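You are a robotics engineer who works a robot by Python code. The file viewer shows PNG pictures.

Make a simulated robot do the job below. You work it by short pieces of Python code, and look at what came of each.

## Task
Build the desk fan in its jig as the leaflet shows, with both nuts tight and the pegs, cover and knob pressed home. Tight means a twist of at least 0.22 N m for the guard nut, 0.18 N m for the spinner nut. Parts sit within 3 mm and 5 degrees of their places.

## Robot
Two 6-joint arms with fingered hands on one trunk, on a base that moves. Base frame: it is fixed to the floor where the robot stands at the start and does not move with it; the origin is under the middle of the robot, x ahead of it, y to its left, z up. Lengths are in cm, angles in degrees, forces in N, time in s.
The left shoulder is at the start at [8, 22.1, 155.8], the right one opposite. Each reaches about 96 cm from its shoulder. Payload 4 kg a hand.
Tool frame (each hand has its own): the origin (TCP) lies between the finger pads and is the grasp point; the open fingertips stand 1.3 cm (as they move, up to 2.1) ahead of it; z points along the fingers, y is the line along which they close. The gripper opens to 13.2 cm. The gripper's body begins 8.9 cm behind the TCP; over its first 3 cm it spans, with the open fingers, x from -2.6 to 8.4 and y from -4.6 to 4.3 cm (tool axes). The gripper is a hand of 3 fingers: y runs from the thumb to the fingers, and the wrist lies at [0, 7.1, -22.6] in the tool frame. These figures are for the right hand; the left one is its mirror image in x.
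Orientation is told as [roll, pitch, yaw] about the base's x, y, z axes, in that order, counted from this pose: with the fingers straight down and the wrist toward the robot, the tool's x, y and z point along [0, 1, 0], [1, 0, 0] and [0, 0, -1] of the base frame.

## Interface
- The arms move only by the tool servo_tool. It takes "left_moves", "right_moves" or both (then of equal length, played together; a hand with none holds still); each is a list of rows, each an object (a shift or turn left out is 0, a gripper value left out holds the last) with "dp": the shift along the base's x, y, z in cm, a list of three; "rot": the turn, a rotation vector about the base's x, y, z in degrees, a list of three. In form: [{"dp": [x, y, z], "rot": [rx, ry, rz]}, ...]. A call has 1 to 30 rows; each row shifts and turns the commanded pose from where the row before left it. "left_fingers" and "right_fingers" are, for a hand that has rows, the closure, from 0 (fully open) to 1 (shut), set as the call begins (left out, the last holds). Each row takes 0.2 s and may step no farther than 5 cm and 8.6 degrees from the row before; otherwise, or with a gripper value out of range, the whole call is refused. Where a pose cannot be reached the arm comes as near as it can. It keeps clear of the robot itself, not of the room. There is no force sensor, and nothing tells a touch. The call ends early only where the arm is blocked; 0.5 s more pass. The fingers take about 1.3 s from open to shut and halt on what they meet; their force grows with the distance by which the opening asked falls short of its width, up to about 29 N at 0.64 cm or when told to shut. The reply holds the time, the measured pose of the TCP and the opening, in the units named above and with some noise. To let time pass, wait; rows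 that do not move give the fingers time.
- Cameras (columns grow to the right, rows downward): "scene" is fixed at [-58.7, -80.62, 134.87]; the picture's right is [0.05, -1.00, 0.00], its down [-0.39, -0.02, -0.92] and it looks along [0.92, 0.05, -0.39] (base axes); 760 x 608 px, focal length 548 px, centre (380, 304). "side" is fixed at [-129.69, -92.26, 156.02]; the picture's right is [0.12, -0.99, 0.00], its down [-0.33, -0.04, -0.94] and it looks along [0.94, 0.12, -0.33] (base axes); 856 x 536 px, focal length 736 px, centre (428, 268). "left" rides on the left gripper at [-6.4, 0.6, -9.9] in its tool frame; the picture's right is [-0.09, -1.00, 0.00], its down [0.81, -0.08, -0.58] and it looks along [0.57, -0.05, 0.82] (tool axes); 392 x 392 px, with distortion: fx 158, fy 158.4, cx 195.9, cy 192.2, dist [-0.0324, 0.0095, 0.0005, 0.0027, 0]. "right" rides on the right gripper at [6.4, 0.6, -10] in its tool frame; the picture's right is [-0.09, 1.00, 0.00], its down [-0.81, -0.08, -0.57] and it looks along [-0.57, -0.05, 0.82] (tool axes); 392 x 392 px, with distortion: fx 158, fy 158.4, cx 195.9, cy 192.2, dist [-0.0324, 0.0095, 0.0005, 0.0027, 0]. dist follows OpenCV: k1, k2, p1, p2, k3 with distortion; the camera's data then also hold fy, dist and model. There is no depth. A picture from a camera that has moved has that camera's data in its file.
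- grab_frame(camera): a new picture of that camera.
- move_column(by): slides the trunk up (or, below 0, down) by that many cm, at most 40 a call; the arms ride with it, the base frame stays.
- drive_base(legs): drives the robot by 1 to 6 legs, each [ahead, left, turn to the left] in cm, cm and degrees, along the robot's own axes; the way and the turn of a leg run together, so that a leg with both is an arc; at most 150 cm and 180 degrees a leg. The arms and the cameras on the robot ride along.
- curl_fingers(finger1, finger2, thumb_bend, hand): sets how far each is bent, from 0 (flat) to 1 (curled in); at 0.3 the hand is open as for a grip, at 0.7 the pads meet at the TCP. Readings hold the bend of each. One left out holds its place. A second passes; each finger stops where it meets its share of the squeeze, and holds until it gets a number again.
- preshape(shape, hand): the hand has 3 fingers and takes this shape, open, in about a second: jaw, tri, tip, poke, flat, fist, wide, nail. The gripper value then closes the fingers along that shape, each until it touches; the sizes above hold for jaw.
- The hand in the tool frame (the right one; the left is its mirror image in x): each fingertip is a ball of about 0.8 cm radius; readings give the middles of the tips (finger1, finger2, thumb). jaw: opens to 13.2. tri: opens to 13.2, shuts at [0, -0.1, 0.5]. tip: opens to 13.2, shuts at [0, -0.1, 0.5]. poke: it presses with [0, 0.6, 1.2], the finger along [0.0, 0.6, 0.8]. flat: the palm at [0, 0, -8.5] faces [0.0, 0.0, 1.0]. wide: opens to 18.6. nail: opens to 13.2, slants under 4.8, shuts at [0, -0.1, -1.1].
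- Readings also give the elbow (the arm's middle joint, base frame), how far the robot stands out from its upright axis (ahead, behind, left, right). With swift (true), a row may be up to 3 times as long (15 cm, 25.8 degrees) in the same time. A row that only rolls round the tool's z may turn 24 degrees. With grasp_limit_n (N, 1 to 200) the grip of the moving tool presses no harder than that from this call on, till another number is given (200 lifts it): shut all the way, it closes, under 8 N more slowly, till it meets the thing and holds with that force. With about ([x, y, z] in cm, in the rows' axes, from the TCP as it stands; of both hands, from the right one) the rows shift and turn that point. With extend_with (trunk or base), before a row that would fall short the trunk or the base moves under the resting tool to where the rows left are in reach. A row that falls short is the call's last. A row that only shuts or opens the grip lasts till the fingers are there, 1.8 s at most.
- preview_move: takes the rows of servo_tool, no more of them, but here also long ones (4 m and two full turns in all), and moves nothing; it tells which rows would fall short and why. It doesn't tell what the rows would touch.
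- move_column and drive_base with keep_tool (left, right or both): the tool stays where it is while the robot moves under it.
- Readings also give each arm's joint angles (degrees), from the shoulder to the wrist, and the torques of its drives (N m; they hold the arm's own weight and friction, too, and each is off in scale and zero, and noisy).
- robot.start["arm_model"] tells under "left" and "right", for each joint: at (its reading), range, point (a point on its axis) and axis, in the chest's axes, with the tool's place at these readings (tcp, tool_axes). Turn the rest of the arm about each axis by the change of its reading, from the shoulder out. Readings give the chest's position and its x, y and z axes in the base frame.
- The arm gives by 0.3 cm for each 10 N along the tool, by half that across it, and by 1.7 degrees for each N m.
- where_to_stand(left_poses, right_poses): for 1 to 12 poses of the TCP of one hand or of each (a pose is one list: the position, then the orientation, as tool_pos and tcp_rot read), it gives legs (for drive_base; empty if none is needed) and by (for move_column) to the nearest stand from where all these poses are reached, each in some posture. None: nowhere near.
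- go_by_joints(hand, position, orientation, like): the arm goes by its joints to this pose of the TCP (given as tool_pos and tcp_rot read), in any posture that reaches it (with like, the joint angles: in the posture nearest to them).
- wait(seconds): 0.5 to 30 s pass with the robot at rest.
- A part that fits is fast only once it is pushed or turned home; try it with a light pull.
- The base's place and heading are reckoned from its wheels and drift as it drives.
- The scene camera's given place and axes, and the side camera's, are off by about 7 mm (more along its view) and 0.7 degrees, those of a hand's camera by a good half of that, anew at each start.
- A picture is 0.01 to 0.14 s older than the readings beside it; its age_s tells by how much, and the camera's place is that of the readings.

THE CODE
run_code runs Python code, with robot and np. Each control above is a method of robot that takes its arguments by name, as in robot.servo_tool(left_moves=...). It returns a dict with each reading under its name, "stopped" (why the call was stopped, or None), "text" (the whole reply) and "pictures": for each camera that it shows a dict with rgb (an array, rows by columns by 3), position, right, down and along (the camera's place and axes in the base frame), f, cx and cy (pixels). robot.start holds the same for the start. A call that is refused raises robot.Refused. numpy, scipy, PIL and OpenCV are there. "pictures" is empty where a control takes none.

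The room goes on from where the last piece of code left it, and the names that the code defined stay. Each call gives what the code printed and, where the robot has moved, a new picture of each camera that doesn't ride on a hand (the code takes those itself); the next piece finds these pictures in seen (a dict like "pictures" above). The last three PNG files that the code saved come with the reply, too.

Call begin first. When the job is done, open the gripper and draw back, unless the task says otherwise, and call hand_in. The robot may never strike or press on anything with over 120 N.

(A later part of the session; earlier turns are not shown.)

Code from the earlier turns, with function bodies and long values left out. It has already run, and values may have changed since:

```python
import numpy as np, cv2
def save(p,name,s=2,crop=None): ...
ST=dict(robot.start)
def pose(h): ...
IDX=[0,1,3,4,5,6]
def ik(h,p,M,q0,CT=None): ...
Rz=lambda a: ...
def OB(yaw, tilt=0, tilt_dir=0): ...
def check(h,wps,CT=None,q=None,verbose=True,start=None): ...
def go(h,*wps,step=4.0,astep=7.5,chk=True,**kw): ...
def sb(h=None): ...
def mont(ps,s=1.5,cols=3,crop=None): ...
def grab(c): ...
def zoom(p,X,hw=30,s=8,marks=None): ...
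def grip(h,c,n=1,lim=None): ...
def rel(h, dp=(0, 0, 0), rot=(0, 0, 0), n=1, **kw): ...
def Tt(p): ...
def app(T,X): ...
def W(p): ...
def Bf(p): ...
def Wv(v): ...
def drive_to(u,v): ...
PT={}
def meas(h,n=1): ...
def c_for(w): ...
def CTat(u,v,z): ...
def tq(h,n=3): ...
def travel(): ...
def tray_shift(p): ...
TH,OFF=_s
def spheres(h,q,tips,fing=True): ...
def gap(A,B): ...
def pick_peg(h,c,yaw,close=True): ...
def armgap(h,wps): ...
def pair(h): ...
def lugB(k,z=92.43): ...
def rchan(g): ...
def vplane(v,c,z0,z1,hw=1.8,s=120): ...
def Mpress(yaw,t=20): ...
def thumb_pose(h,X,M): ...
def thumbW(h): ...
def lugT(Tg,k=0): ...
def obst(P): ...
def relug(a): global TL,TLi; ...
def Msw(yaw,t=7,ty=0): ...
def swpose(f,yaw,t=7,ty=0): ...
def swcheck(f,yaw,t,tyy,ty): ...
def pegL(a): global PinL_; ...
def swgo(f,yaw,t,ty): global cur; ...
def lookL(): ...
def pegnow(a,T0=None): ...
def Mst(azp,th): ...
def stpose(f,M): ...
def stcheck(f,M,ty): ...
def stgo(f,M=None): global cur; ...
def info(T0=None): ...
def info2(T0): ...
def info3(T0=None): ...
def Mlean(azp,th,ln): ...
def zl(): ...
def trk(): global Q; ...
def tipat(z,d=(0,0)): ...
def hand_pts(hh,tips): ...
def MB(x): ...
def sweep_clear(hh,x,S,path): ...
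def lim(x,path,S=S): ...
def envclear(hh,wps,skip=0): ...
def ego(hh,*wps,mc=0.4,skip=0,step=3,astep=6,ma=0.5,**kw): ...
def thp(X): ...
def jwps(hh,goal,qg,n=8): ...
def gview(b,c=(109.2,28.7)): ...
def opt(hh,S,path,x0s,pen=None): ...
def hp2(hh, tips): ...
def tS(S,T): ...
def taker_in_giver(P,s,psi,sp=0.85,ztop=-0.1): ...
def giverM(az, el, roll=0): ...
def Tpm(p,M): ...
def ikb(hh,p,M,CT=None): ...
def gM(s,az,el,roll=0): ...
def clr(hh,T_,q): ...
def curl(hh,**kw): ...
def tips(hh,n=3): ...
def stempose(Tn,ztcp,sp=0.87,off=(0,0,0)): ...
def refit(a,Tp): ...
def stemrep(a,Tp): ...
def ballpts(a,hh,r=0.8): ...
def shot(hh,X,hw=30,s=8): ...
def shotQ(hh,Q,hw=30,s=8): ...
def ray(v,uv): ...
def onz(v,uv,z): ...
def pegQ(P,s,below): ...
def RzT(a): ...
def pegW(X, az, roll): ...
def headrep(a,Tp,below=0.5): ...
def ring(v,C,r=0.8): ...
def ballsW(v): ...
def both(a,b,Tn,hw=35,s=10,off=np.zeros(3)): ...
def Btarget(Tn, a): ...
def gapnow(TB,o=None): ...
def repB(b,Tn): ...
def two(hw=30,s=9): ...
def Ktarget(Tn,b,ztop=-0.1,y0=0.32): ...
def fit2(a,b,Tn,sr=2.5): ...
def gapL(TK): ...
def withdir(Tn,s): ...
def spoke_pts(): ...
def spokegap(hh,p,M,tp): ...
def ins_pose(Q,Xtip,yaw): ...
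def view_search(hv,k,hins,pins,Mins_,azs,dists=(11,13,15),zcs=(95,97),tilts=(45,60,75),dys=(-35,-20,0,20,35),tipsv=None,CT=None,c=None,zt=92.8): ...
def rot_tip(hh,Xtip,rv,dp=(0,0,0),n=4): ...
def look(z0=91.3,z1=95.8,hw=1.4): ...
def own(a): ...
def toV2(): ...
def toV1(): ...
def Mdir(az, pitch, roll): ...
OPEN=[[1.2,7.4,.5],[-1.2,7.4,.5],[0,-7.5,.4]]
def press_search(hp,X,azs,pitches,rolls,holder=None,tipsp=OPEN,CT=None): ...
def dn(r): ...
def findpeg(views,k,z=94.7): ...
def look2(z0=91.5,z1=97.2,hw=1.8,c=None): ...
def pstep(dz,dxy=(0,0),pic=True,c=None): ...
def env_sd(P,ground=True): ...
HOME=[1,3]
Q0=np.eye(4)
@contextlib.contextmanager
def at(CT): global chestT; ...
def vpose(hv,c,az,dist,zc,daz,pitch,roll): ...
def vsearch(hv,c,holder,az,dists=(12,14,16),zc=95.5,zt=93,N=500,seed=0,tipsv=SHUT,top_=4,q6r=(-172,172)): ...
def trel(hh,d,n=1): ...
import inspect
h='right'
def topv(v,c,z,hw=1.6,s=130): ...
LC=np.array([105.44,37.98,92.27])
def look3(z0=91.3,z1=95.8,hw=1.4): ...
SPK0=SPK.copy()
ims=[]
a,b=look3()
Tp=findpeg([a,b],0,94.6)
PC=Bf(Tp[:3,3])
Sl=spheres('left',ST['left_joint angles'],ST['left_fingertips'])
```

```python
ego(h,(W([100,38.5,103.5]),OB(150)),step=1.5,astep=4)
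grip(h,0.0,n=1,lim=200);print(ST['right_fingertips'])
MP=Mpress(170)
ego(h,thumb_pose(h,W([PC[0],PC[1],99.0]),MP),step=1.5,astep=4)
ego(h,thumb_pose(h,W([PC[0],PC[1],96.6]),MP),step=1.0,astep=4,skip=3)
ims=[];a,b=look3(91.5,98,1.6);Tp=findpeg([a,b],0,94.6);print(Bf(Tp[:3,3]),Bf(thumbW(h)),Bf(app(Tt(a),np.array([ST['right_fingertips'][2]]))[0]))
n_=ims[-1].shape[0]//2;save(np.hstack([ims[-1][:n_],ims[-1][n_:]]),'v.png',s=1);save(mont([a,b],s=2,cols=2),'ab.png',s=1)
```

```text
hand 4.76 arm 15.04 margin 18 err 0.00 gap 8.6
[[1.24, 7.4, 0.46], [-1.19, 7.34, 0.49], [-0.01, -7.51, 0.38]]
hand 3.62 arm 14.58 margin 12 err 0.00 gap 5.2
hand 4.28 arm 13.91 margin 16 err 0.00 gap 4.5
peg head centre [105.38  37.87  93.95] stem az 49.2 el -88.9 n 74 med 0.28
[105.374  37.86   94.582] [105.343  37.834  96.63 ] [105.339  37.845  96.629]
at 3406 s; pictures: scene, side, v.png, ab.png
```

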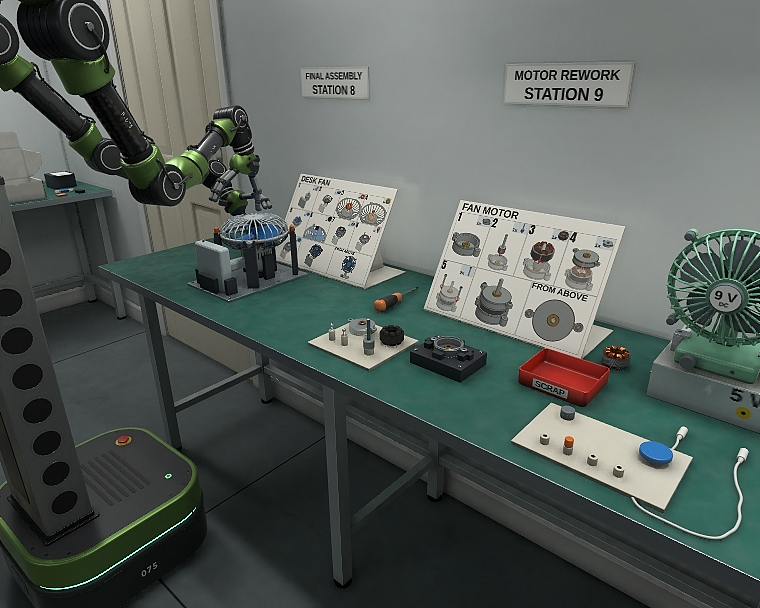

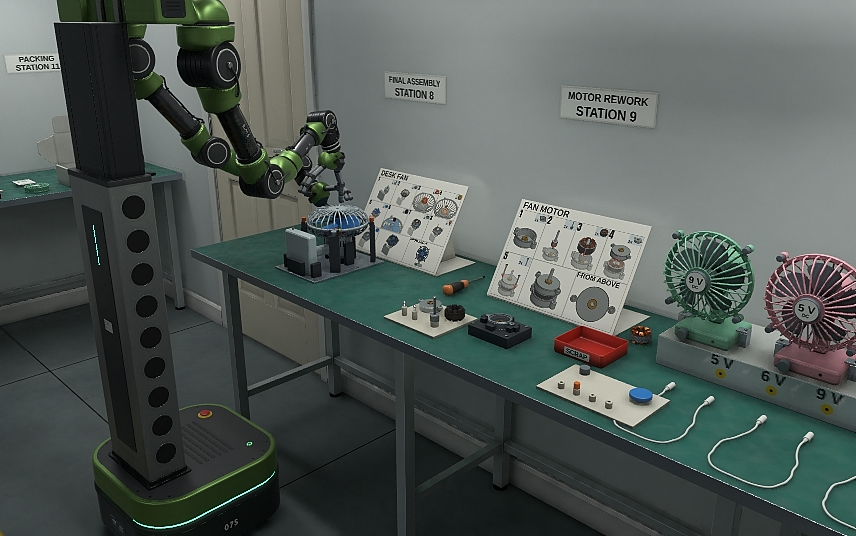

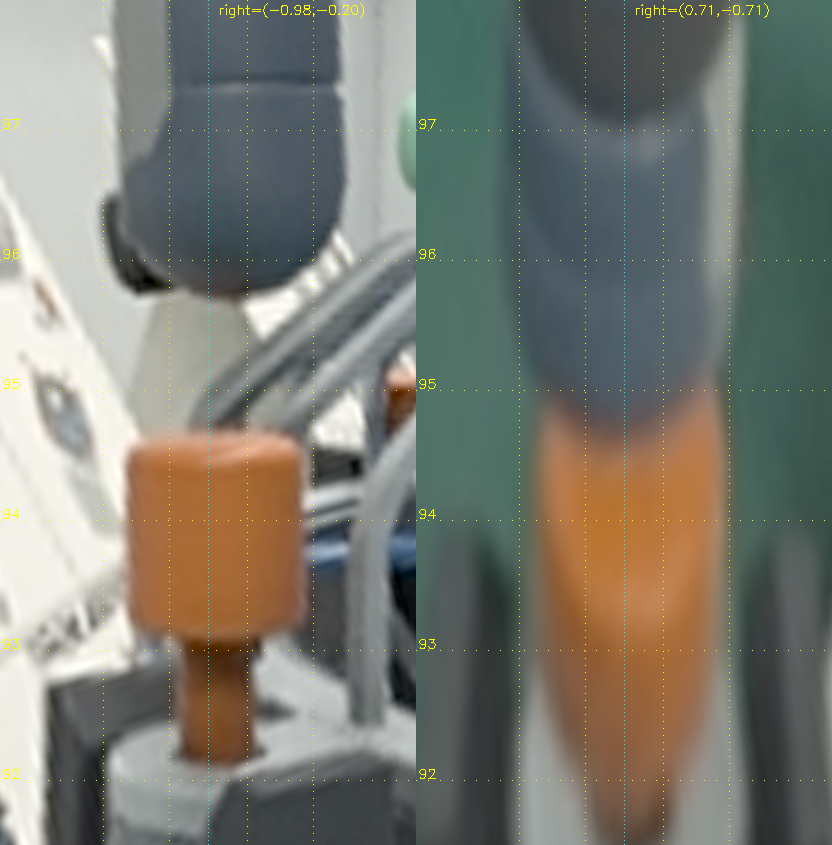

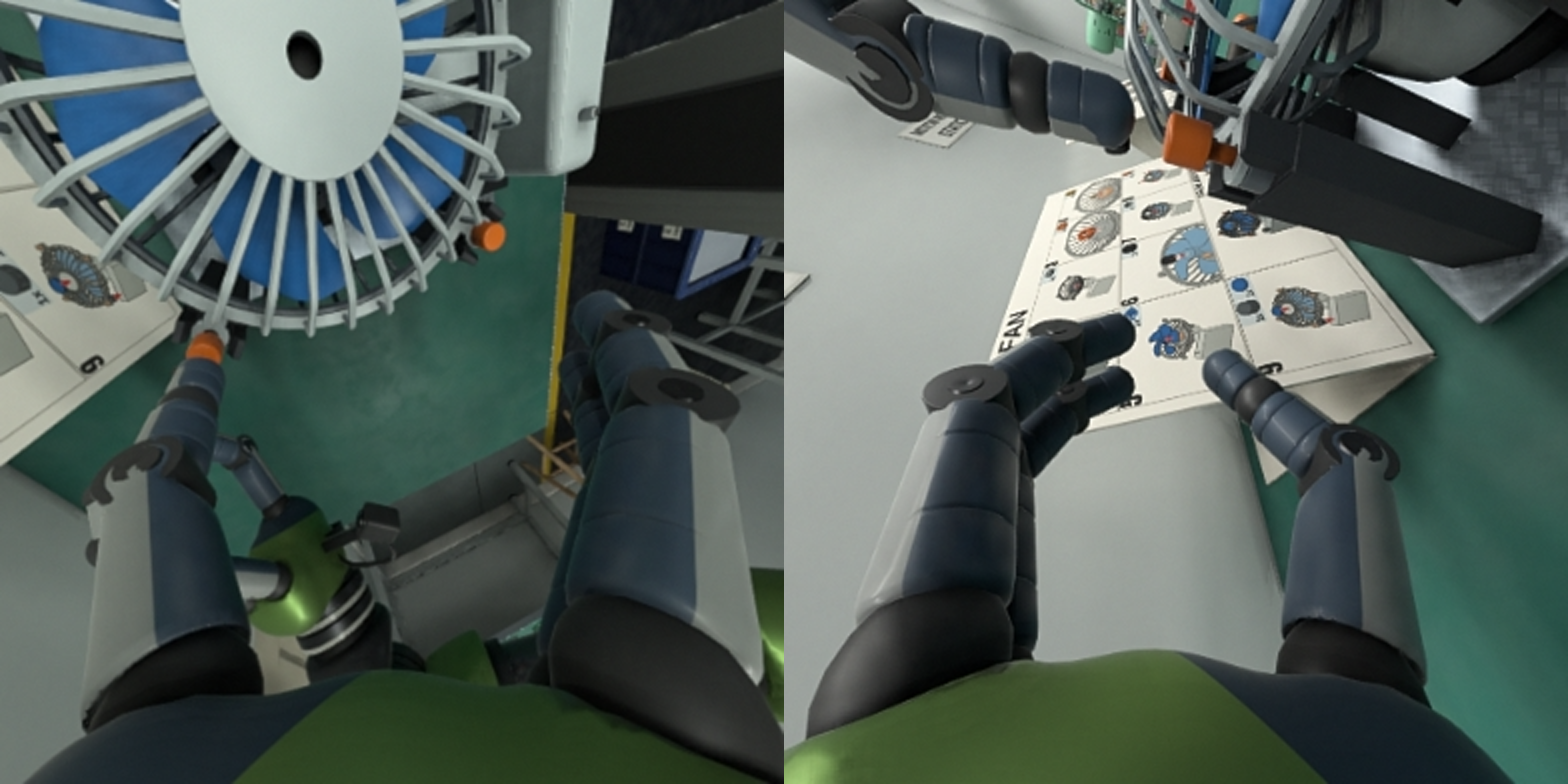

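```python
ims=[]
rel(h,(0.03,0,-0.95),n=4);t0=tq(h,3)
ty=np.array([-0.98,0.17])
for dz,c_ in ((-0.15,0),(-0.15,0.0),(-0.15,0.04),(-0.15,0.06)):
    w_=pstep(dz,c_*ty,c=LC)
    if w_[2]>9: break
save(np.hstack(ims),'v.png',s=1)
```

```text
[ 0.1   0.01  0.01 -0.08] [105.22  37.98  95.51]
[0.26 0.14 0.99 0.04] [105.53  37.88  95.43]
[ 0.53 -0.13  1.5  -0.01] [105.38  37.92  95.22]
[ 1.38  0.05  3.2  -0.05] [105.27  38.05  95.34]
at 3415 s; pictures: scene, side, v.png
```

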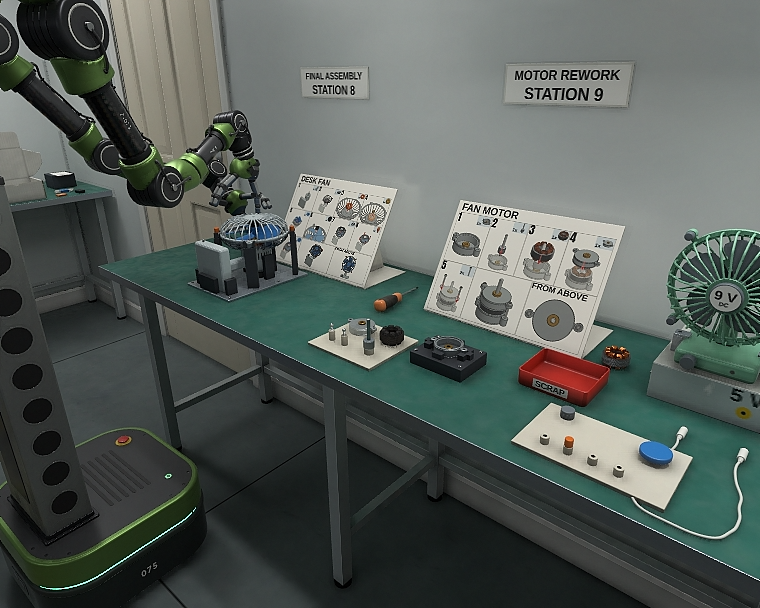

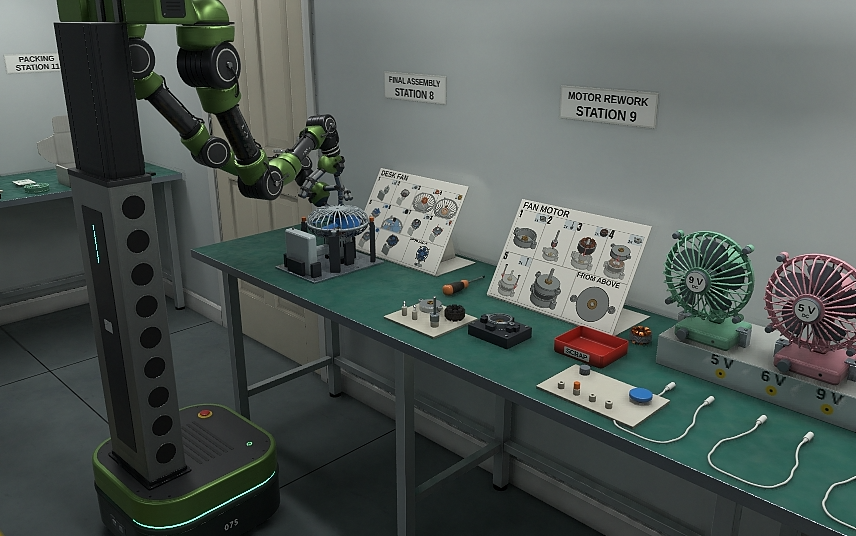

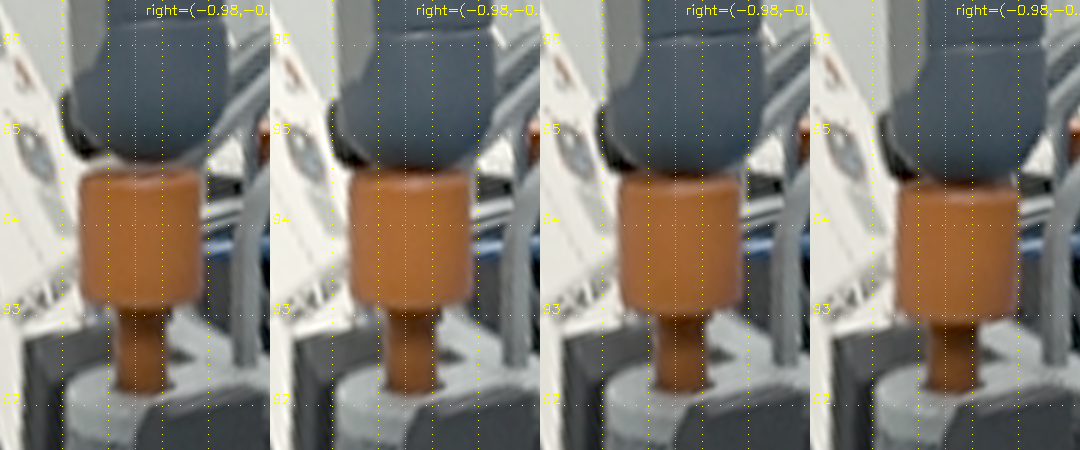

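```python
ims=[]
for dz,c_ in ((-0.15,0.03),(-0.15,0.04),(-0.15,0.04),(-0.15,0.04)):
    w_=pstep(dz,c_*ty,c=LC)
    if w_[2]>13: break
a=grab(h)
save(np.hstack(ims+[vplane(a,LC,91.5,96.5,hw=1.5,s=90)]),'v.png',s=1)
```

```text
[ 0.89 -0.35  1.28 -0.02] [105.19  37.97  95.03]
[ 1.29 -0.13  4.12 -0.01] [105.18  38.    94.94]
[ 1.76 -0.25  4.07 -0.08] [105.11  38.1   94.97]
[ 2.47 -0.58  6.81 -0.  ] [105.23  38.07  94.73]
at 3422 s; pictures: scene, side, v.png
```

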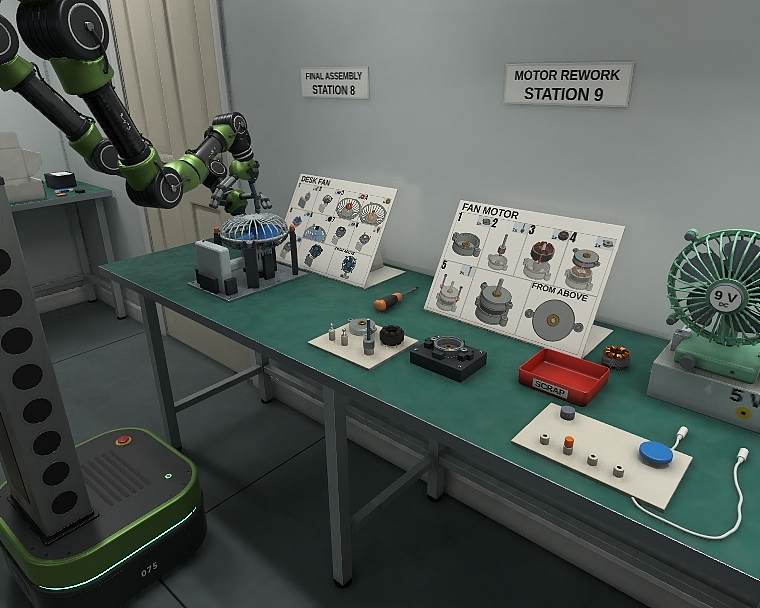

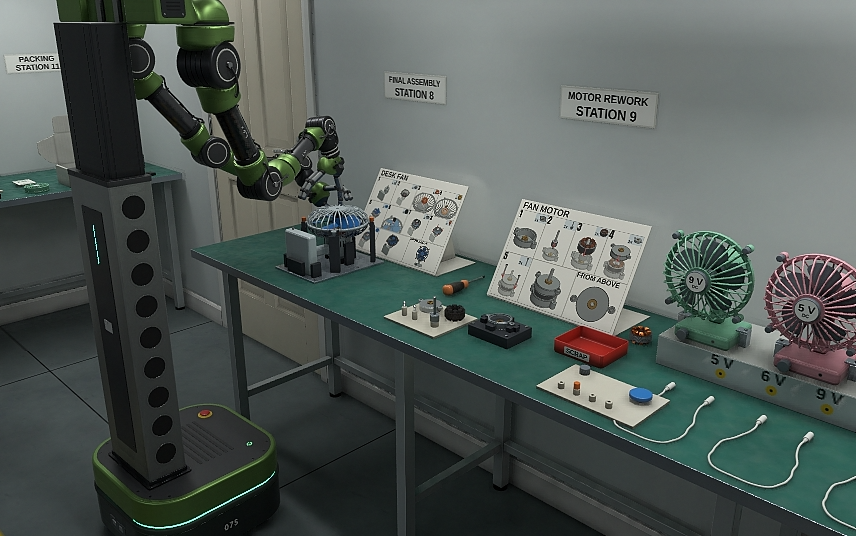

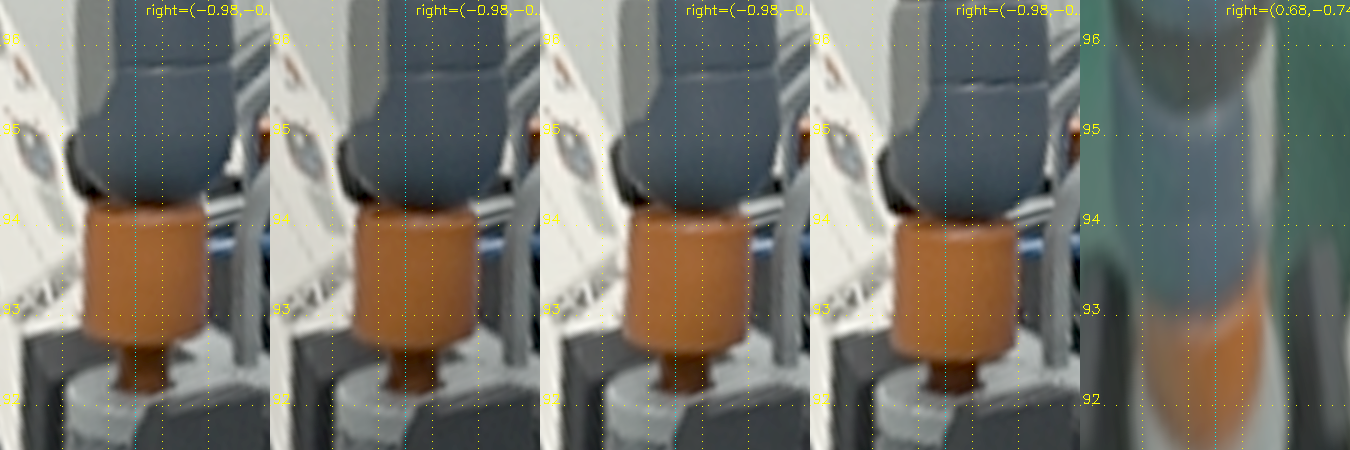

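```python
ims=[]
for i in range(7):
    w_=pstep(-0.2,(-0.015,-0.02),c=LC)
    if w_[2]>18: break
save(np.hstack(ims[-5:]),'v.png',s=1)
```

```text
[ 3.55 -0.21  6.58 -0.  ] [105.34  37.99  94.85]
[ 3.16 -0.11  6.25 -0.06] [105.23  37.95  94.5 ]
[ 2.59 -0.33  6.03  0.01] [105.33  37.99  94.2 ]
[ 1.78  0.02  7.62 -0.  ] [105.13  38.09  94.18]
[ 1.72  0.11 10.56 -0.03] [105.21  37.93  94.15]
[ 1.    0.18 13.23 -0.01] [105.08  37.92  94.27]
[ 1.24  0.27 16.05 -0.02] [105.14  38.    94.14]
at 3435 s; pictures: scene, side, v.png
```

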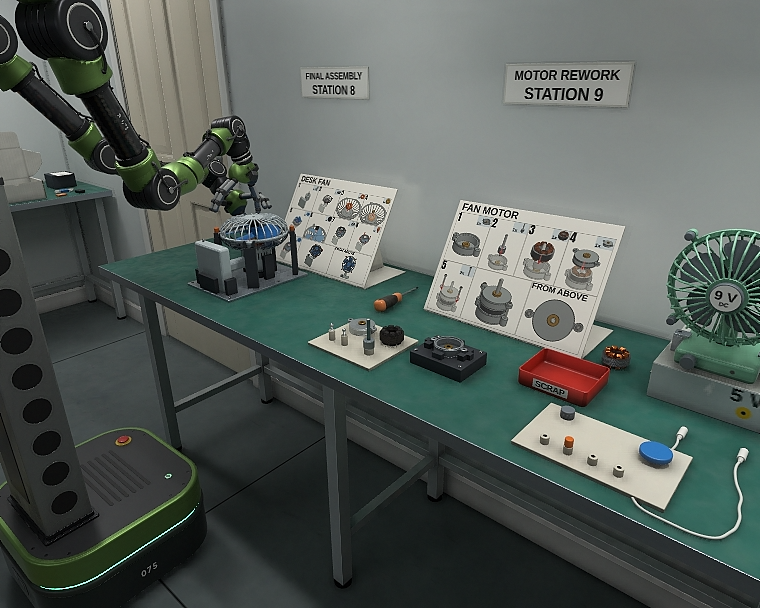

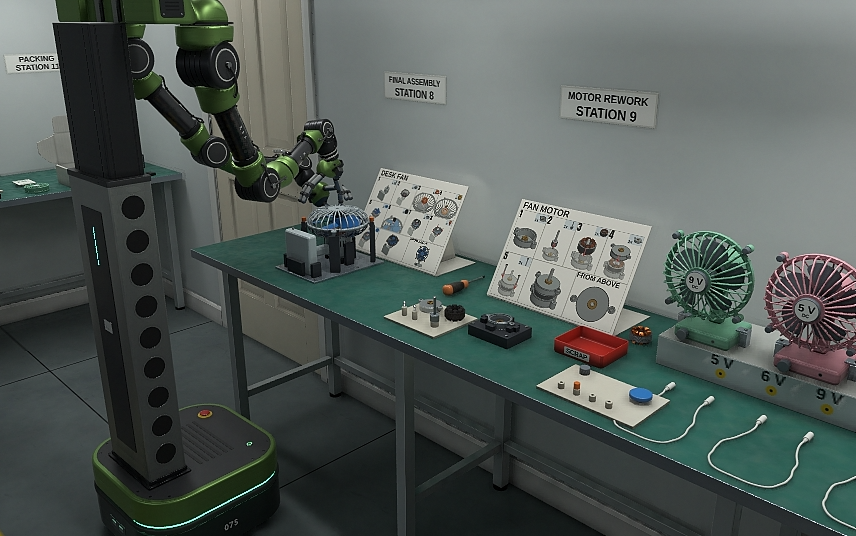

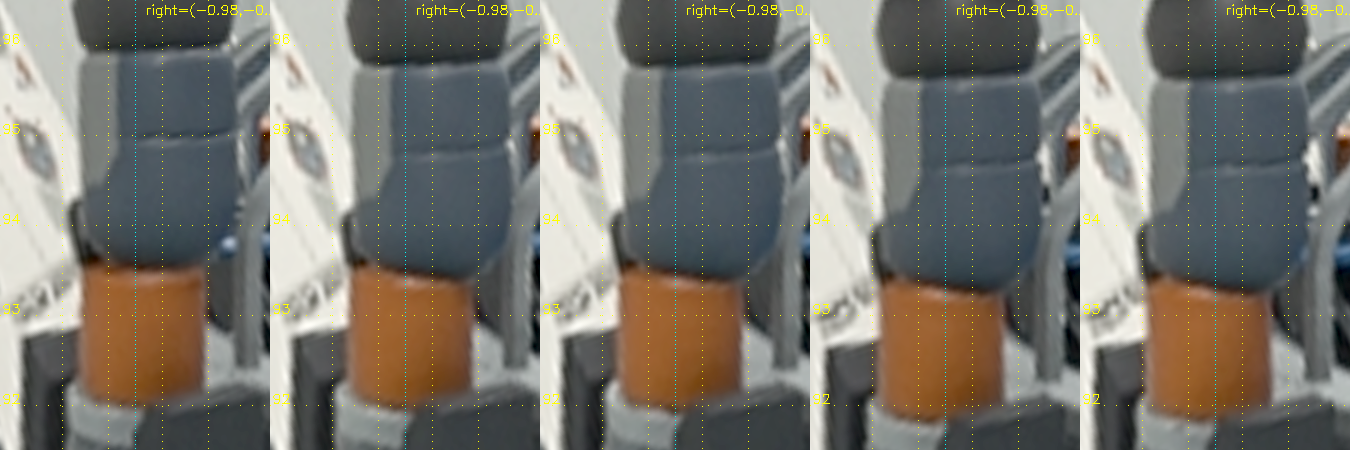

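```python
ims=[]
for i in range(2):
    w_=pstep(-0.15,(-0.02,0),c=LC)
    if w_[2]>19.5: break
rel(h,(0.15,0,1.2),n=4);rel(h,(0,0,2.5),n=3)
a,b=pair(h);ims.append(vplane(b,LC,91.5,96.5,hw=1.5,s=90));Tp=findpeg([a,b],0,93.55);print(Bf(Tp[:3,3]))
save(np.hstack(ims),'v.png',s=1)
```

```text
[ 1.84 -0.54 18.1  -0.02] [105.16  38.05  94.24]
[ 2.81  0.16 20.74  0.02] [105.19  37.98  94.17]
peg head centre [105.38  38.19  92.98] stem az 172.7 el -85.6 n 61 med 0.27
[105.428  38.182  93.609]
at 3441 s; pictures: scene, side, v.png
```

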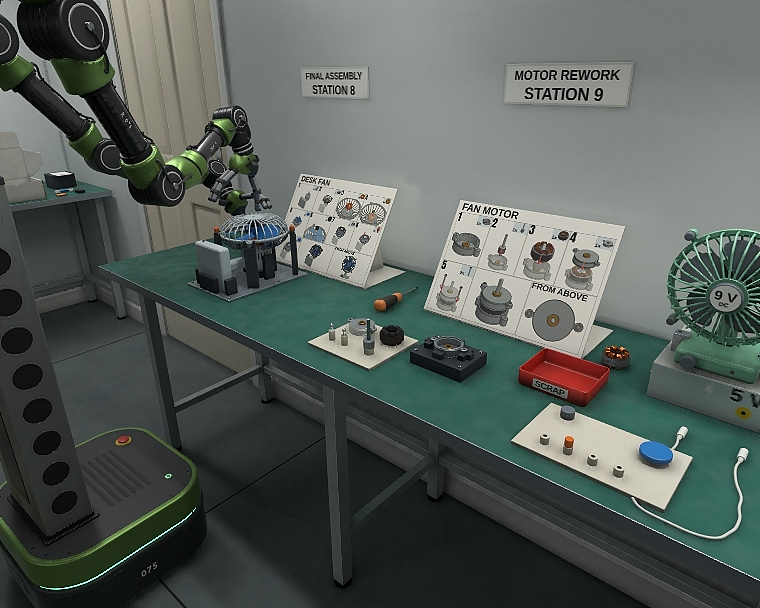

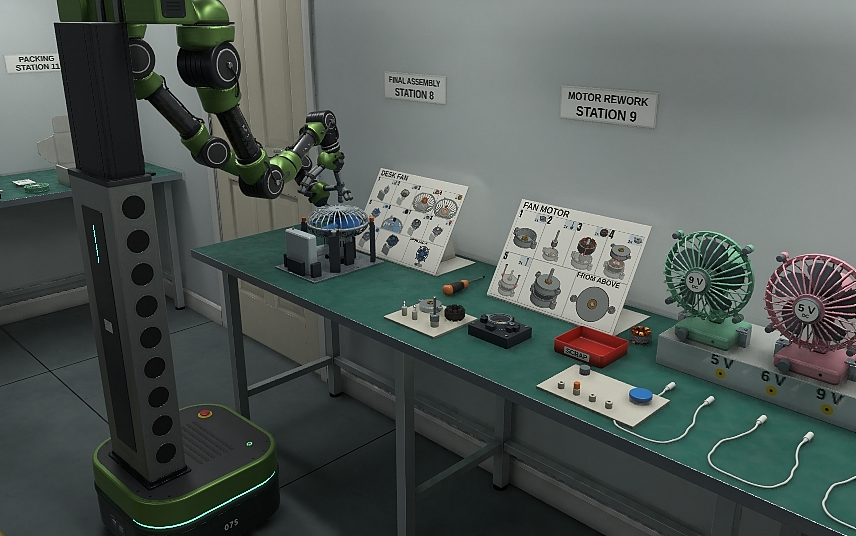

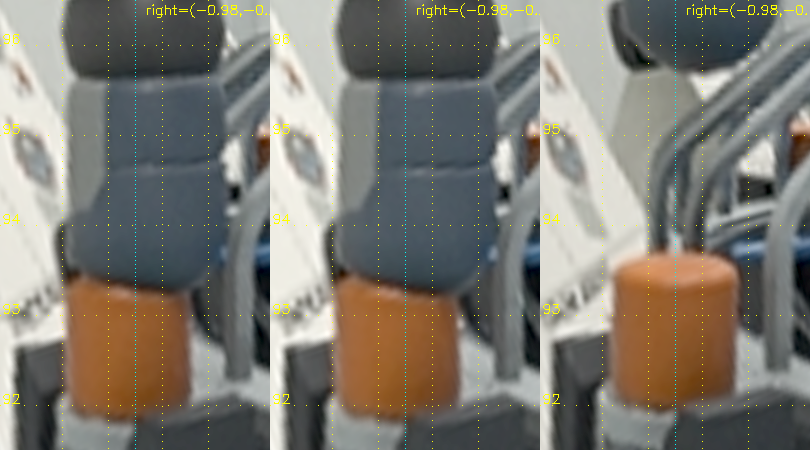

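```python
HOME.append(0)
ego(h,(W([97,30,106]),OB(150)),step=2,astep=5,skip=3)
VP2=(pose('left')[0]+Wv([-6,11,2]),pose('left')[1])
goal=(W([95,64,104]),OB(-135));ego('left',VP2,step=2)
wp=jwps('left',goal,ikb('left',*goal)[0],8);ego('left',*wp)
grip('left',0,n=1)
```

```text
hand 4.37 arm 14.45 margin 14 err 0.00 gap 7.4
hand 5.35 arm 15.94 margin 24 err 0.00 gap 19.7
hand 11.56 arm 19.69 margin 12 err 0.00 gap 15.2
at 3451 s; pictures: scene, side
```

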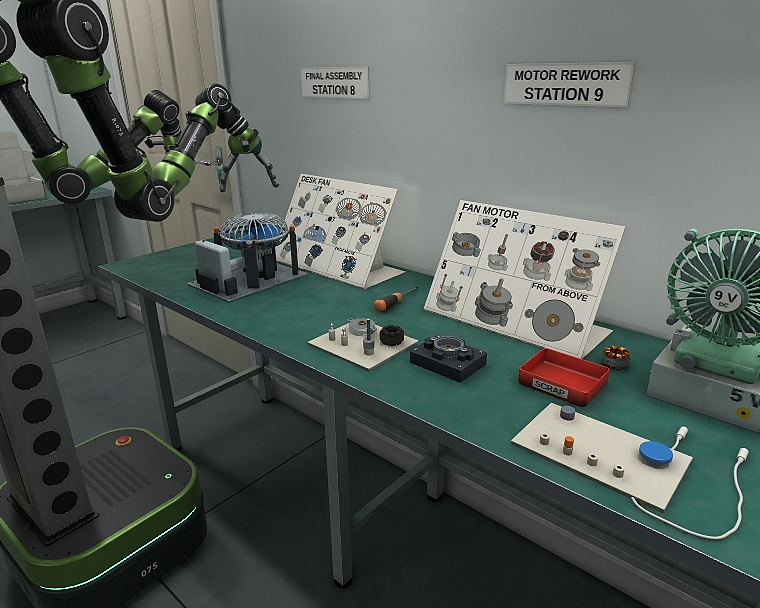

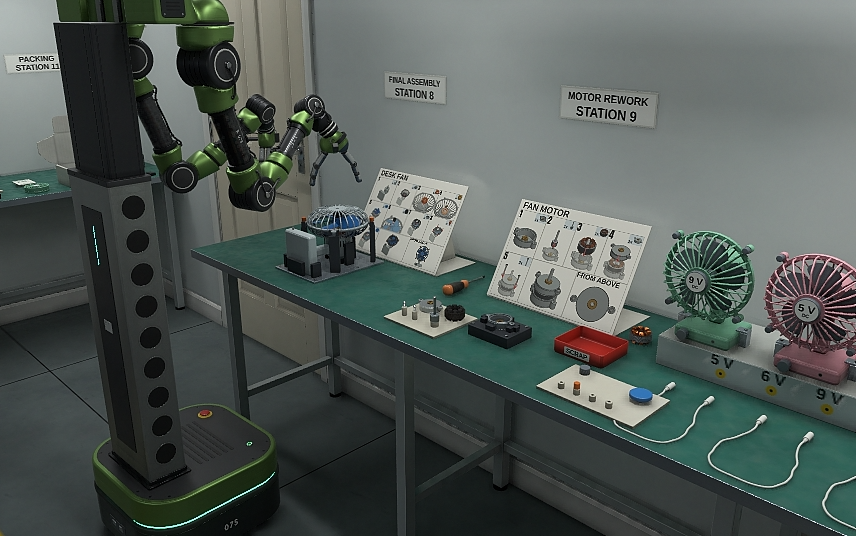

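```python
SPK=SPK0.copy()
Q1=Q0.copy();Q1[:3,3]=[0.0,0.45,-0.2]
TP=[[1.22,1.07,0.56],[-1.23,1.21,0.63],[-0.09,-1.04,0.38]]
for yw in range(150,185,5):
    print(yw,round(spokegap('right',*ins_pose(Q1,W([*lugB(2)[:2],91.85]),yw),TP),2),end='; ')
print()
FOLD=[[-1.17, 2.0, 0.52], [1.22, 2.05, 0.49], [0.02, -2.17, 0.34]]
for st in [(34,23,144),(34,32,144),(34,14,144)]:
  with at(CTat(*st)):
    pI,MI=ins_pose(Q1,W([*lugB(2)[:2],91.85]),166);q,e,m=ikb('right',pI,MI);print(st,q[IDX].round(0),round(e,2),round(m))
    for az in (-14,):
        for r in vsearch('left',lugB(2),('right',pI,MI),az,dists=(12,13,14,16),zc=96.3,N=1500,tipsv=FOLD,top_=3): print('   ',r)
```

```text
150 0.19; 155 0.28; 160 0.21; 165 0.15; 170 0.11; 175 0.07; 180 0.04; 
(34, 23, 144) [ -30.   16.   94.  -27.  -79. -139.] 0.0 33
Traceback (most recent call last):
  File "code386", line 12, in <module>
    for r in vsearch('left',lugB(2),('right',pI,MI),az,dists=(12,13,14,16),zc=96.3,N=1500,tipsv=FOLD,top_=3): print('   ',r)
             ~~~~~~~^^^^^^^^^^^^^^^^^^^^^^^^^^^^^^^^^^^^^^^^^^^^^^^^^^^^^^^^^^^^^^^^^^^^^^^^^^^^^^^^^^^^^^^^
  File "code349", line 16, in vsearch
    A_=spheres(hv,q,tipsv);g=gap(Si,A_);A_=A_[:-54];PB=(A_[:,:3]-OFF)@Rz(TH);ok=PB[:,0]>66;ca=(env_sd(PB[ok])-A_[ok,3]).min()
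                                                                                              ~~~~~~~~~~~~~~~~~~~~~~~~~~~~~^^
ValueError: zero-size array to reduction operation minimum which has no identity
at 3451 s; pictures: none, as the robot has not moved
```

```python
src=inspect.getsource(vsearch).replace("ca=(env_sd(PB[ok])-A_[ok,3]).min()","ca=(env_sd(PB[ok])-A_[ok,3]).min() if ok.any() else 20.")
exec(src)
for st in [(34,23,144),(34,32,144),(34,14,144),(28,23,144)]:
  with at(CTat(*st)):
    pI,MI=ins_pose(Q1,W([*lugB(2)[:2],91.85]),158);q,e,m=ikb('right',pI,MI);print(st,q[IDX].round(0),round(e,2),round(m))
    for az in (-20,):
        for r in vsearch('left',lugB(2),('right',pI,MI),az,dists=(12,13,14,16),zc=96.3,N=1500,tipsv=FOLD,top_=3): print('   ',r)
```

```text
(34, 23, 144) [ -30.   17.   92.  -31.  -83. -131.] 0.0 32
(34, 32, 144) [ -20.   11.  100.  -26.  -80. -141.] 0.0 31
(34, 14, 144) [ -39.   25.   80.  -34.  -84. -122.] 0.0 31
(28, 23, 144) [ -27.   25.   80.  -30.  -78. -132.] 0.0 37
at 3451 s; pictures: none, as the robot has not moved
```

```python
import time
t_=time.time()
for st in [(28,23,144),(28,10,144),(24,23,136)]:
  with at(CTat(*st)):
    pI,MI=ins_pose(Q1,W([*lugB(2)[:2],91.85]),158);q,e,m=ikb('right',pI,MI);print(st,q[IDX].round(0),round(e,2),round(m))
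    for az in (-25,-10,10,30):
        for r in vsearch('left',lugB(2),('right',pI,MI),az,dists=(13,15,17,19),zc=96.3,N=700,tipsv=FOLD,top_=2): print('   ',r)
    print(time.time()-t_)
```

```text
(28, 23, 144) [ -27.   25.   80.  -30.  -78. -132.] 0.0 37
    (-6.82, (-25, 19, 96.3, -9, -1, -48), 3.2, 2.6, 9.8, 37, [48.0, -109.0], [-15.0, -17.0, 110.0, -17.0, -33.0, -30.0])
    (-7.1, (-25, 19, 96.3, 4, 3, 61), 2.7, 3.0, 20.0, 24, [-28.0, -115.0], [-40.0, -12.0, 87.0, -140.0, -61.0, -12.0])
    (-5.58, (-10, 15, 96.3, 2, 3, 78), 1.9, 2.7, 8.4, 23, [-34.0, -116.0], [-46.0, 2.0, 68.0, -141.0, -71.0, -32.0])
    (-6.67, (-10, 19, 96.3, -9, -1, -48), 3.3, 2.7, 20.0, 37, [48.0, -109.0], [-33.0, -16.0, 110.0, -50.0, -52.0, 10.0])
    (-2.73, (10, 13, 96.3, 2, 24, 107), 3.1, 4.7, 8.0, 44, [33.0, -112.0], [-49.0, 11.0, 61.0, -120.0, -59.0, -74.0])
    (-5.71, (10, 19, 96.3, 0, 2, 102), 4.4, 5.8, 20.0, 25, [-27.0, -109.0], [-55.0, 13.0, 49.0, -139.0, -83.0, -62.0])
    (-4.8, (30, 17, 96.3, -2, 14, 130), 5.0, 3.5, 8.0, 28, [4.0, -127.0], [-55.0, 26.0, 30.0, -123.0, -74.0, -88.0])
    (-5.93, (30, 17, 96.3, 2, 12, 135), 3.9, 2.8, 7.4, 22, [6.0, -109.0], [-55.0, 29.0, 24.0, -123.0, -77.0, -91.0])
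11.015254974365234
(28, 10, 144) [ -38.   38.   59.  -35.  -77. -118.] 0.0 38
    (-6.82, (-25, 19, 96.3, -9, -1, -48), 3.2, 2.6, 9.8, 36, [48.0, -109.0], [13.0, -17.0, 111.0, 27.0, -36.0, -80.0])
    (-7.16, (-25, 19, 96.3, -3, 6, -23), 5.8, 2.2, 11.8, 32, [15.0, -121.0], [2.0, -21.0, 115.0, -21.0, -25.0, -54.0])
    (-4.85, (-10, 15, 96.3, -13, 25, 51), 4.0, 2.1, 10.1, 45, [61.0, -115.0], [-24.0, -17.0, 102.0, -116.0, -28.0, -30.0])
    (-5.15, (-10, 17, 96.3, -17, 41, 49), 3.6, 3.0, 11.4, 38, [110.0, -75.0], [-23.0, -18.0, 109.0, -68.0, -23.0, -80.0])
    (-2.68, (10, 13, 96.3, 4, 33, 82), 3.3, 3.1, 8.6, 57, [54.0, -80.0], [-37.0, -1.0, 83.0, -103.0, -58.0, -70.0])
    (-2.73, (10, 13, 96.3, 2, 24, 107), 3.1, 4.7, 8.0, 35, [33.0, -112.0], [-35.0, -4.0, 78.0, -129.0, -46.0, -67.0])
    (-2.05, (30, 13, 96.3, 2, 24, 107), 3.7, 5.0, 10.3, 46, [33.0, -112.0], [-40.0, 11.0, 61.0, -114.0, -69.0, -79.0])
    (-2.73, (30, 13, 96.3, 4, 33, 82), 3.1, 3.2, 11.3, 34, [54.0, -80.0], [-40.0, 15.0, 63.0, -99.0, -81.0, -70.0])
17.090681552886963
(24, 23, 136) [ -25.   34.   79.  -28.  -84. -137.] 0.0 31
    (-6.86, (-25, 19, 96.3, 4, 3, 61), 2.7, 3.0, 20.0, 28, [-28.0, -115.0], [-36.0, -10.0, 99.0, -136.0, -47.0, -19.0])
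    (-6.87, (-25, 19, 96.3, -9, -1, -48), 3.2, 2.6, 9.8, 29, [48.0, -109.0], [-13.0, -10.0, 118.0, -10.0, -47.0, -38.0])
    (-6.73, (-10, 19, 96.3, -9, -1, -48), 3.3, 2.7, 20.0, 29, [48.0, -109.0], [-29.0, -10.0, 118.0, -40.0, -59.0, -5.0])
    (-3.59, (10, 13, 96.3, 2, 24, 107), 3.1, 2.2, 8.0, 51, [33.0, -112.0], [-46.0, 11.0, 75.0, -113.0, -50.0, -87.0])
    (-6.0, (10, 17, 96.3, -2, 14, 130), 2.2, 3.8, 20.0, 32, [4.0, -127.0], [-46.0, 2.0, 79.0, -132.0, -38.0, -91.0])
    (-4.2, (30, 17, 96.3, -2, 14, 130), 5.0, 4.2, 8.0, 45, [4.0, -127.0], [-51.0, 21.0, 55.0, -119.0, -62.0, -103.0])
    (-4.3, (30, 17, 96.3, 2, 12, 135), 3.9, 4.4, 7.4, 46, [6.0, -109.0], [-51.0, 21.0, 53.0, -118.0, -63.0, -108.0])
24.32165503501892
at 3451 s; pictures: none, as the robot has not moved
```

```python
TPL_=[[-1.22,1.07,0.56],[1.23,1.21,0.63],[0.09,-1.04,0.38]]
for yw in range(150,185,5):
    print(yw,round(spokegap('left',*ins_pose(Q1,W([*lugB(2)[:2],91.85]),yw),TPL_),2),end='; ')
print()
FOLDR=[[1.17, 2.0, 0.52], [-1.22, 2.05, 0.49], [0.02, -2.17, 0.34]]
for st in [(34,40,144),(28,40,144),(34,30,144),(28,30,144)]:
  with at(CTat(*st)):
    pI,MI=ins_pose(Q1,W([*lugB(2)[:2],91.85]),160);q,e,m=ikb('left',pI,MI);print(st,q[IDX].round(0),round(e,2),round(m))
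    for az in (-20,-5,20):
        for r in vsearch('right',lugB(2),('left',pI,MI),az,dists=(12,13,15,17),zc=96.3,N=900,tipsv=FOLDR,top_=2): print('   ',r)
```

```text
150 0.06; 155 0.17; 160 0.28; 165 0.2; 170 0.14; 175 0.11; 180 0.06; 
(34, 40, 144) [ -42.   29.   74.  -15.  -66. -156.] 0.0 16
    (-3.63, (-5, 13, 96.3, -5, 25, -103), 3.6, 2.2, 8.4, 30, [39.0, -128.0], [-6.0, -19.0, 117.0, -15.0, -76.0, 9.0])
    (-3.7, (-5, 15, 96.3, -2, 18, -93), 3.4, 3.3, 9.6, 29, [18.0, -122.0], [-4.0, -25.0, 118.0, -9.0, -62.0, 11.0])
    (-1.56, (20, 12, 96.3, -4, 15, -66), 3.6, 3.9, 8.8, 44, [-9.0, -126.0], [20.0, -13.0, 103.0, 36.0, -71.0, -29.0])
    (-2.18, (20, 13, 96.3, -5, 25, -103), 3.9, 3.6, 10.1, 34, [39.0, -128.0], [12.0, -14.0, 113.0, 4.0, -73.0, -36.0])
(28, 40, 144) [ -38.   38.   59.  -13.  -59. -159.] 0.0 13
    (-3.63, (-5, 13, 96.3, -5, 25, -103), 3.6, 2.2, 8.4, 38, [39.0, -128.0], [-5.0, -10.0, 109.0, -15.0, -77.0, 7.0])
    (-3.65, (-5, 15, 96.3, -2, 18, -93), 3.4, 3.3, 9.6, 36, [18.0, -122.0], [-3.0, -15.0, 111.0, -8.0, -65.0, 10.0])
    (-1.56, (20, 12, 96.3, -4, 15, -66), 3.6, 3.9, 8.8, 45, [-9.0, -126.0], [17.0, -4.0, 94.0, 35.0, -70.0, -26.0])
    (-2.18, (20, 13, 96.3, -5, 25, -103), 3.9, 3.6, 10.1, 42, [39.0, -128.0], [10.0, -5.0, 104.0, 3.0, -73.0, -34.0])
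(34, 30, 144) [ -33.   19.   89.   -9.  -69. -166.] 0.0 6
    (-3.63, (-5, 13, 96.3, -5, 25, -103), 3.6, 2.2, 8.4, 32, [39.0, -128.0], [-27.0, -14.0, 113.0, -22.0, -83.0, 28.0])
    (-3.65, (-5, 15, 96.3, -2, 18, -93), 3.4, 3.3, 9.6, 32, [18.0, -122.0], [-28.0, -20.0, 115.0, -20.0, -70.0, 36.0])
    (-1.56, (20, 12, 96.3, -4, 15, -66), 3.6, 3.9, 8.8, 42, [-9.0, -126.0], [1.0, -16.0, 105.0, 29.0, -60.0, -11.0])
    (-2.18, (20, 13, 96.3, -5, 25, -103), 3.9, 3.6, 10.1, 34, [39.0, -128.0], [-7.0, -14.0, 113.0, -5.0, -73.0, -15.0])
(28, 30, 144) [ -30.   27.   76.   -7.  -64. -169.] 0.0 3
    (-3.63, (-5, 13, 96.3, -5, 25, -103), 3.6, 2.2, 8.4, 33, [39.0, -128.0], [-22.0, -6.0, 106.0, -21.0, -82.0, 24.0])
    (-3.65, (-5, 15, 96.3, -2, 18, -93), 3.4, 3.3, 9.6, 39, [18.0, -122.0], [-22.0, -12.0, 108.0, -18.0, -69.0, 30.0])
    (-1.56, (20, 12, 96.3, -4, 15, -66), 3.6, 3.9, 8.8, 50, [-9.0, -126.0], [1.0, -7.0, 97.0, 29.0, -61.0, -10.0])
    (-2.18, (20, 13, 96.3, -5, 25, -103), 3.9, 3.6, 10.1, 42, [39.0, -128.0], [-6.0, -5.0, 105.0, -5.0, -73.0, -17.0])
at 3451 s; pictures: none, as the robot has not moved
```

```python
travel();sb()
drive_to(34,45);drive_to(34,-76)
go('right',(W([84,-80,93]),OB(110)))
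m=meas('right');DT=tray_shift(m);save(m,'a.png',s=2);print(PT)
```

```text
left t 3453.6 B [ 91.805  65.507 103.025] rpy [   0.2     -0.1   -135.036] open 13.02 q [ -11.7    5.   124.6  -32.8 -102.  -139.1]
right t 3453.6 B [ 91.908  21.575 102.935] rpy [  0.1    -0.2   128.164] open 13.06 q [  -5.3    4.6  124.9  -34.  -103.2 -137.8]
(array([34.2  , 44.995]), np.float64(-0.23631928747119701))
(array([ 33.915, -75.958]), np.float64(-0.5363192874712013))
tray shift [0.561 0.28  0.   ] 0.82
{'nut': array([ 81.689, -77.693,  80.29 ,   2.447]), 'spacer': array([ 85.304, -83.249,  79.833,   0.888]), 'cover': array([ 82.084, -87.737,  80.449,   2.339]), 'knob': array([ 83.675, -72.108,  80.437,   1.186]), 'spin': array([ 79.529, -70.294,  80.232,   1.427]), 'peg0': array([ 74.942, -72.527,  81.611,   0.671]), 'peg1': array([ 74.829, -76.523,  81.684,   0.649]), 'peg2': array([ 74.744, -80.495,  81.682,   0.647]), 'peg3': array([ 74.661, -84.567,  81.561,   0.66 ])}
at 3464 s; pictures: scene, side, a.png
```

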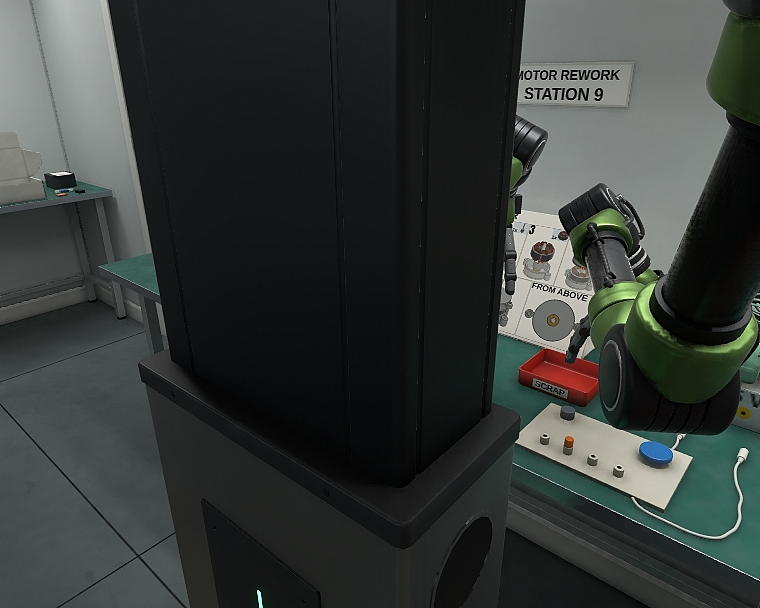

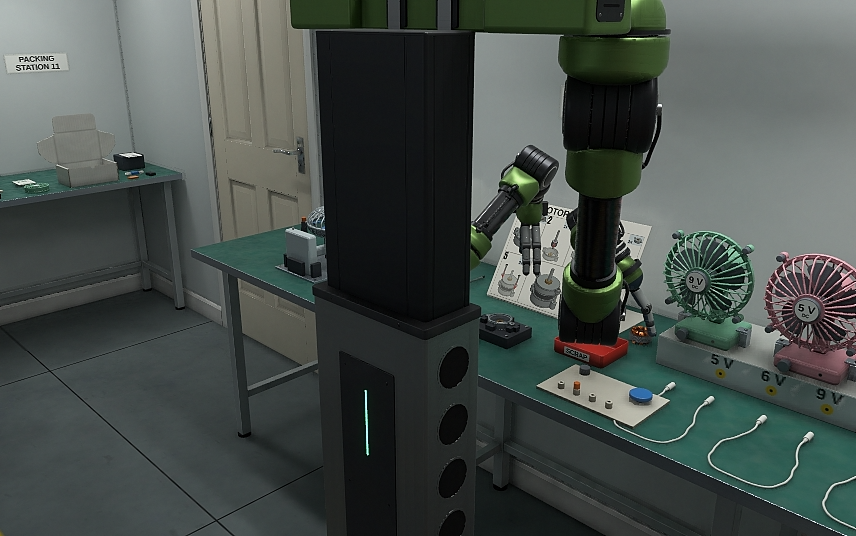

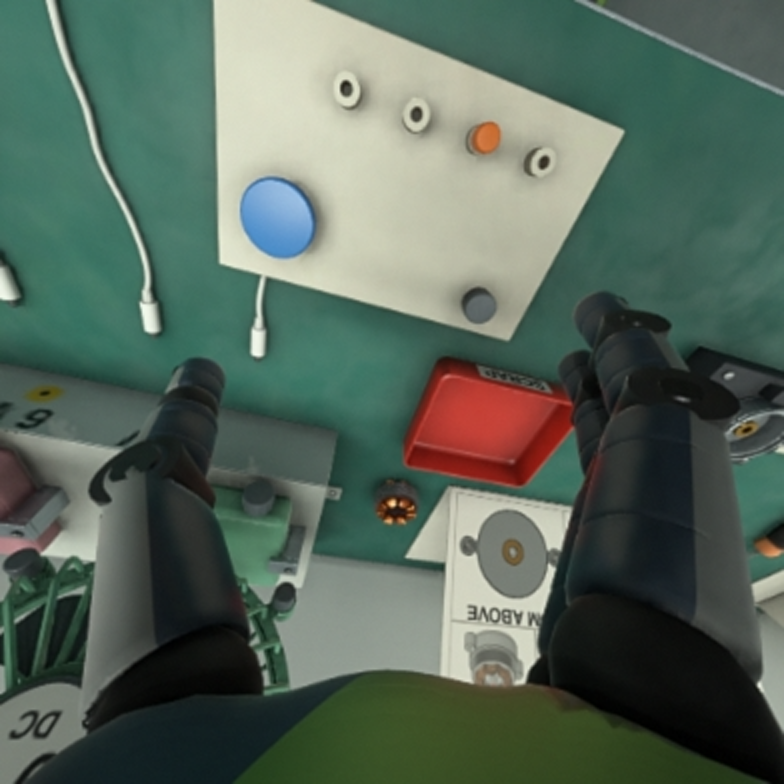

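```python
go('right',(W([80,-100,101]),OB(128)))
h='left';c=PT['peg1'][:3]+DT
wp=[(W([78,-70,96]),OB(-150))];print(check('left',wp,verbose=False),armgap('left',wp))
go('left',*wp)
grip('left',c_for(2.7),lim=200)
v,Tp=pick_peg('left',c,-150);sb('left');print(ST['left_fingertips'])
save(zoom(v,Tp[:3,3],hw=40,s=8),'a.png',s=1)
```

```text
(np.float64(1.0972347023761785e-11), np.float64(16.085463475871094)) 11.135808713147267
sil (array([ 75.49, -76.22,  81.65]), array([ 0.,  0., -0.]))  n 50 med 0.1
sil (array([ 75.6 , -76.28,  81.65]), array([ 0.,  0., -0.]))  n 50 med 0.21
[0.02 0.28 0.96]
sil (array([ 75.62, -76.28,  81.65]), array([ 0.,  0., -0.]))  n 48 med 0.22
[-0.04  0.34  0.  ]
left t 3474.9 B [ 75.909 -76.17   81.725] rpy [   0.2      0.    -150.036] open 2.73 q [ -43.2   -1.1   94.   -38.6  -81.8 -104.4]
[[-1.21, 2.09, 0.51], [1.19, 2.11, 0.56], [0.07, -2.19, 0.43]]
at 3475 s; pictures: scene, side, a.png
```

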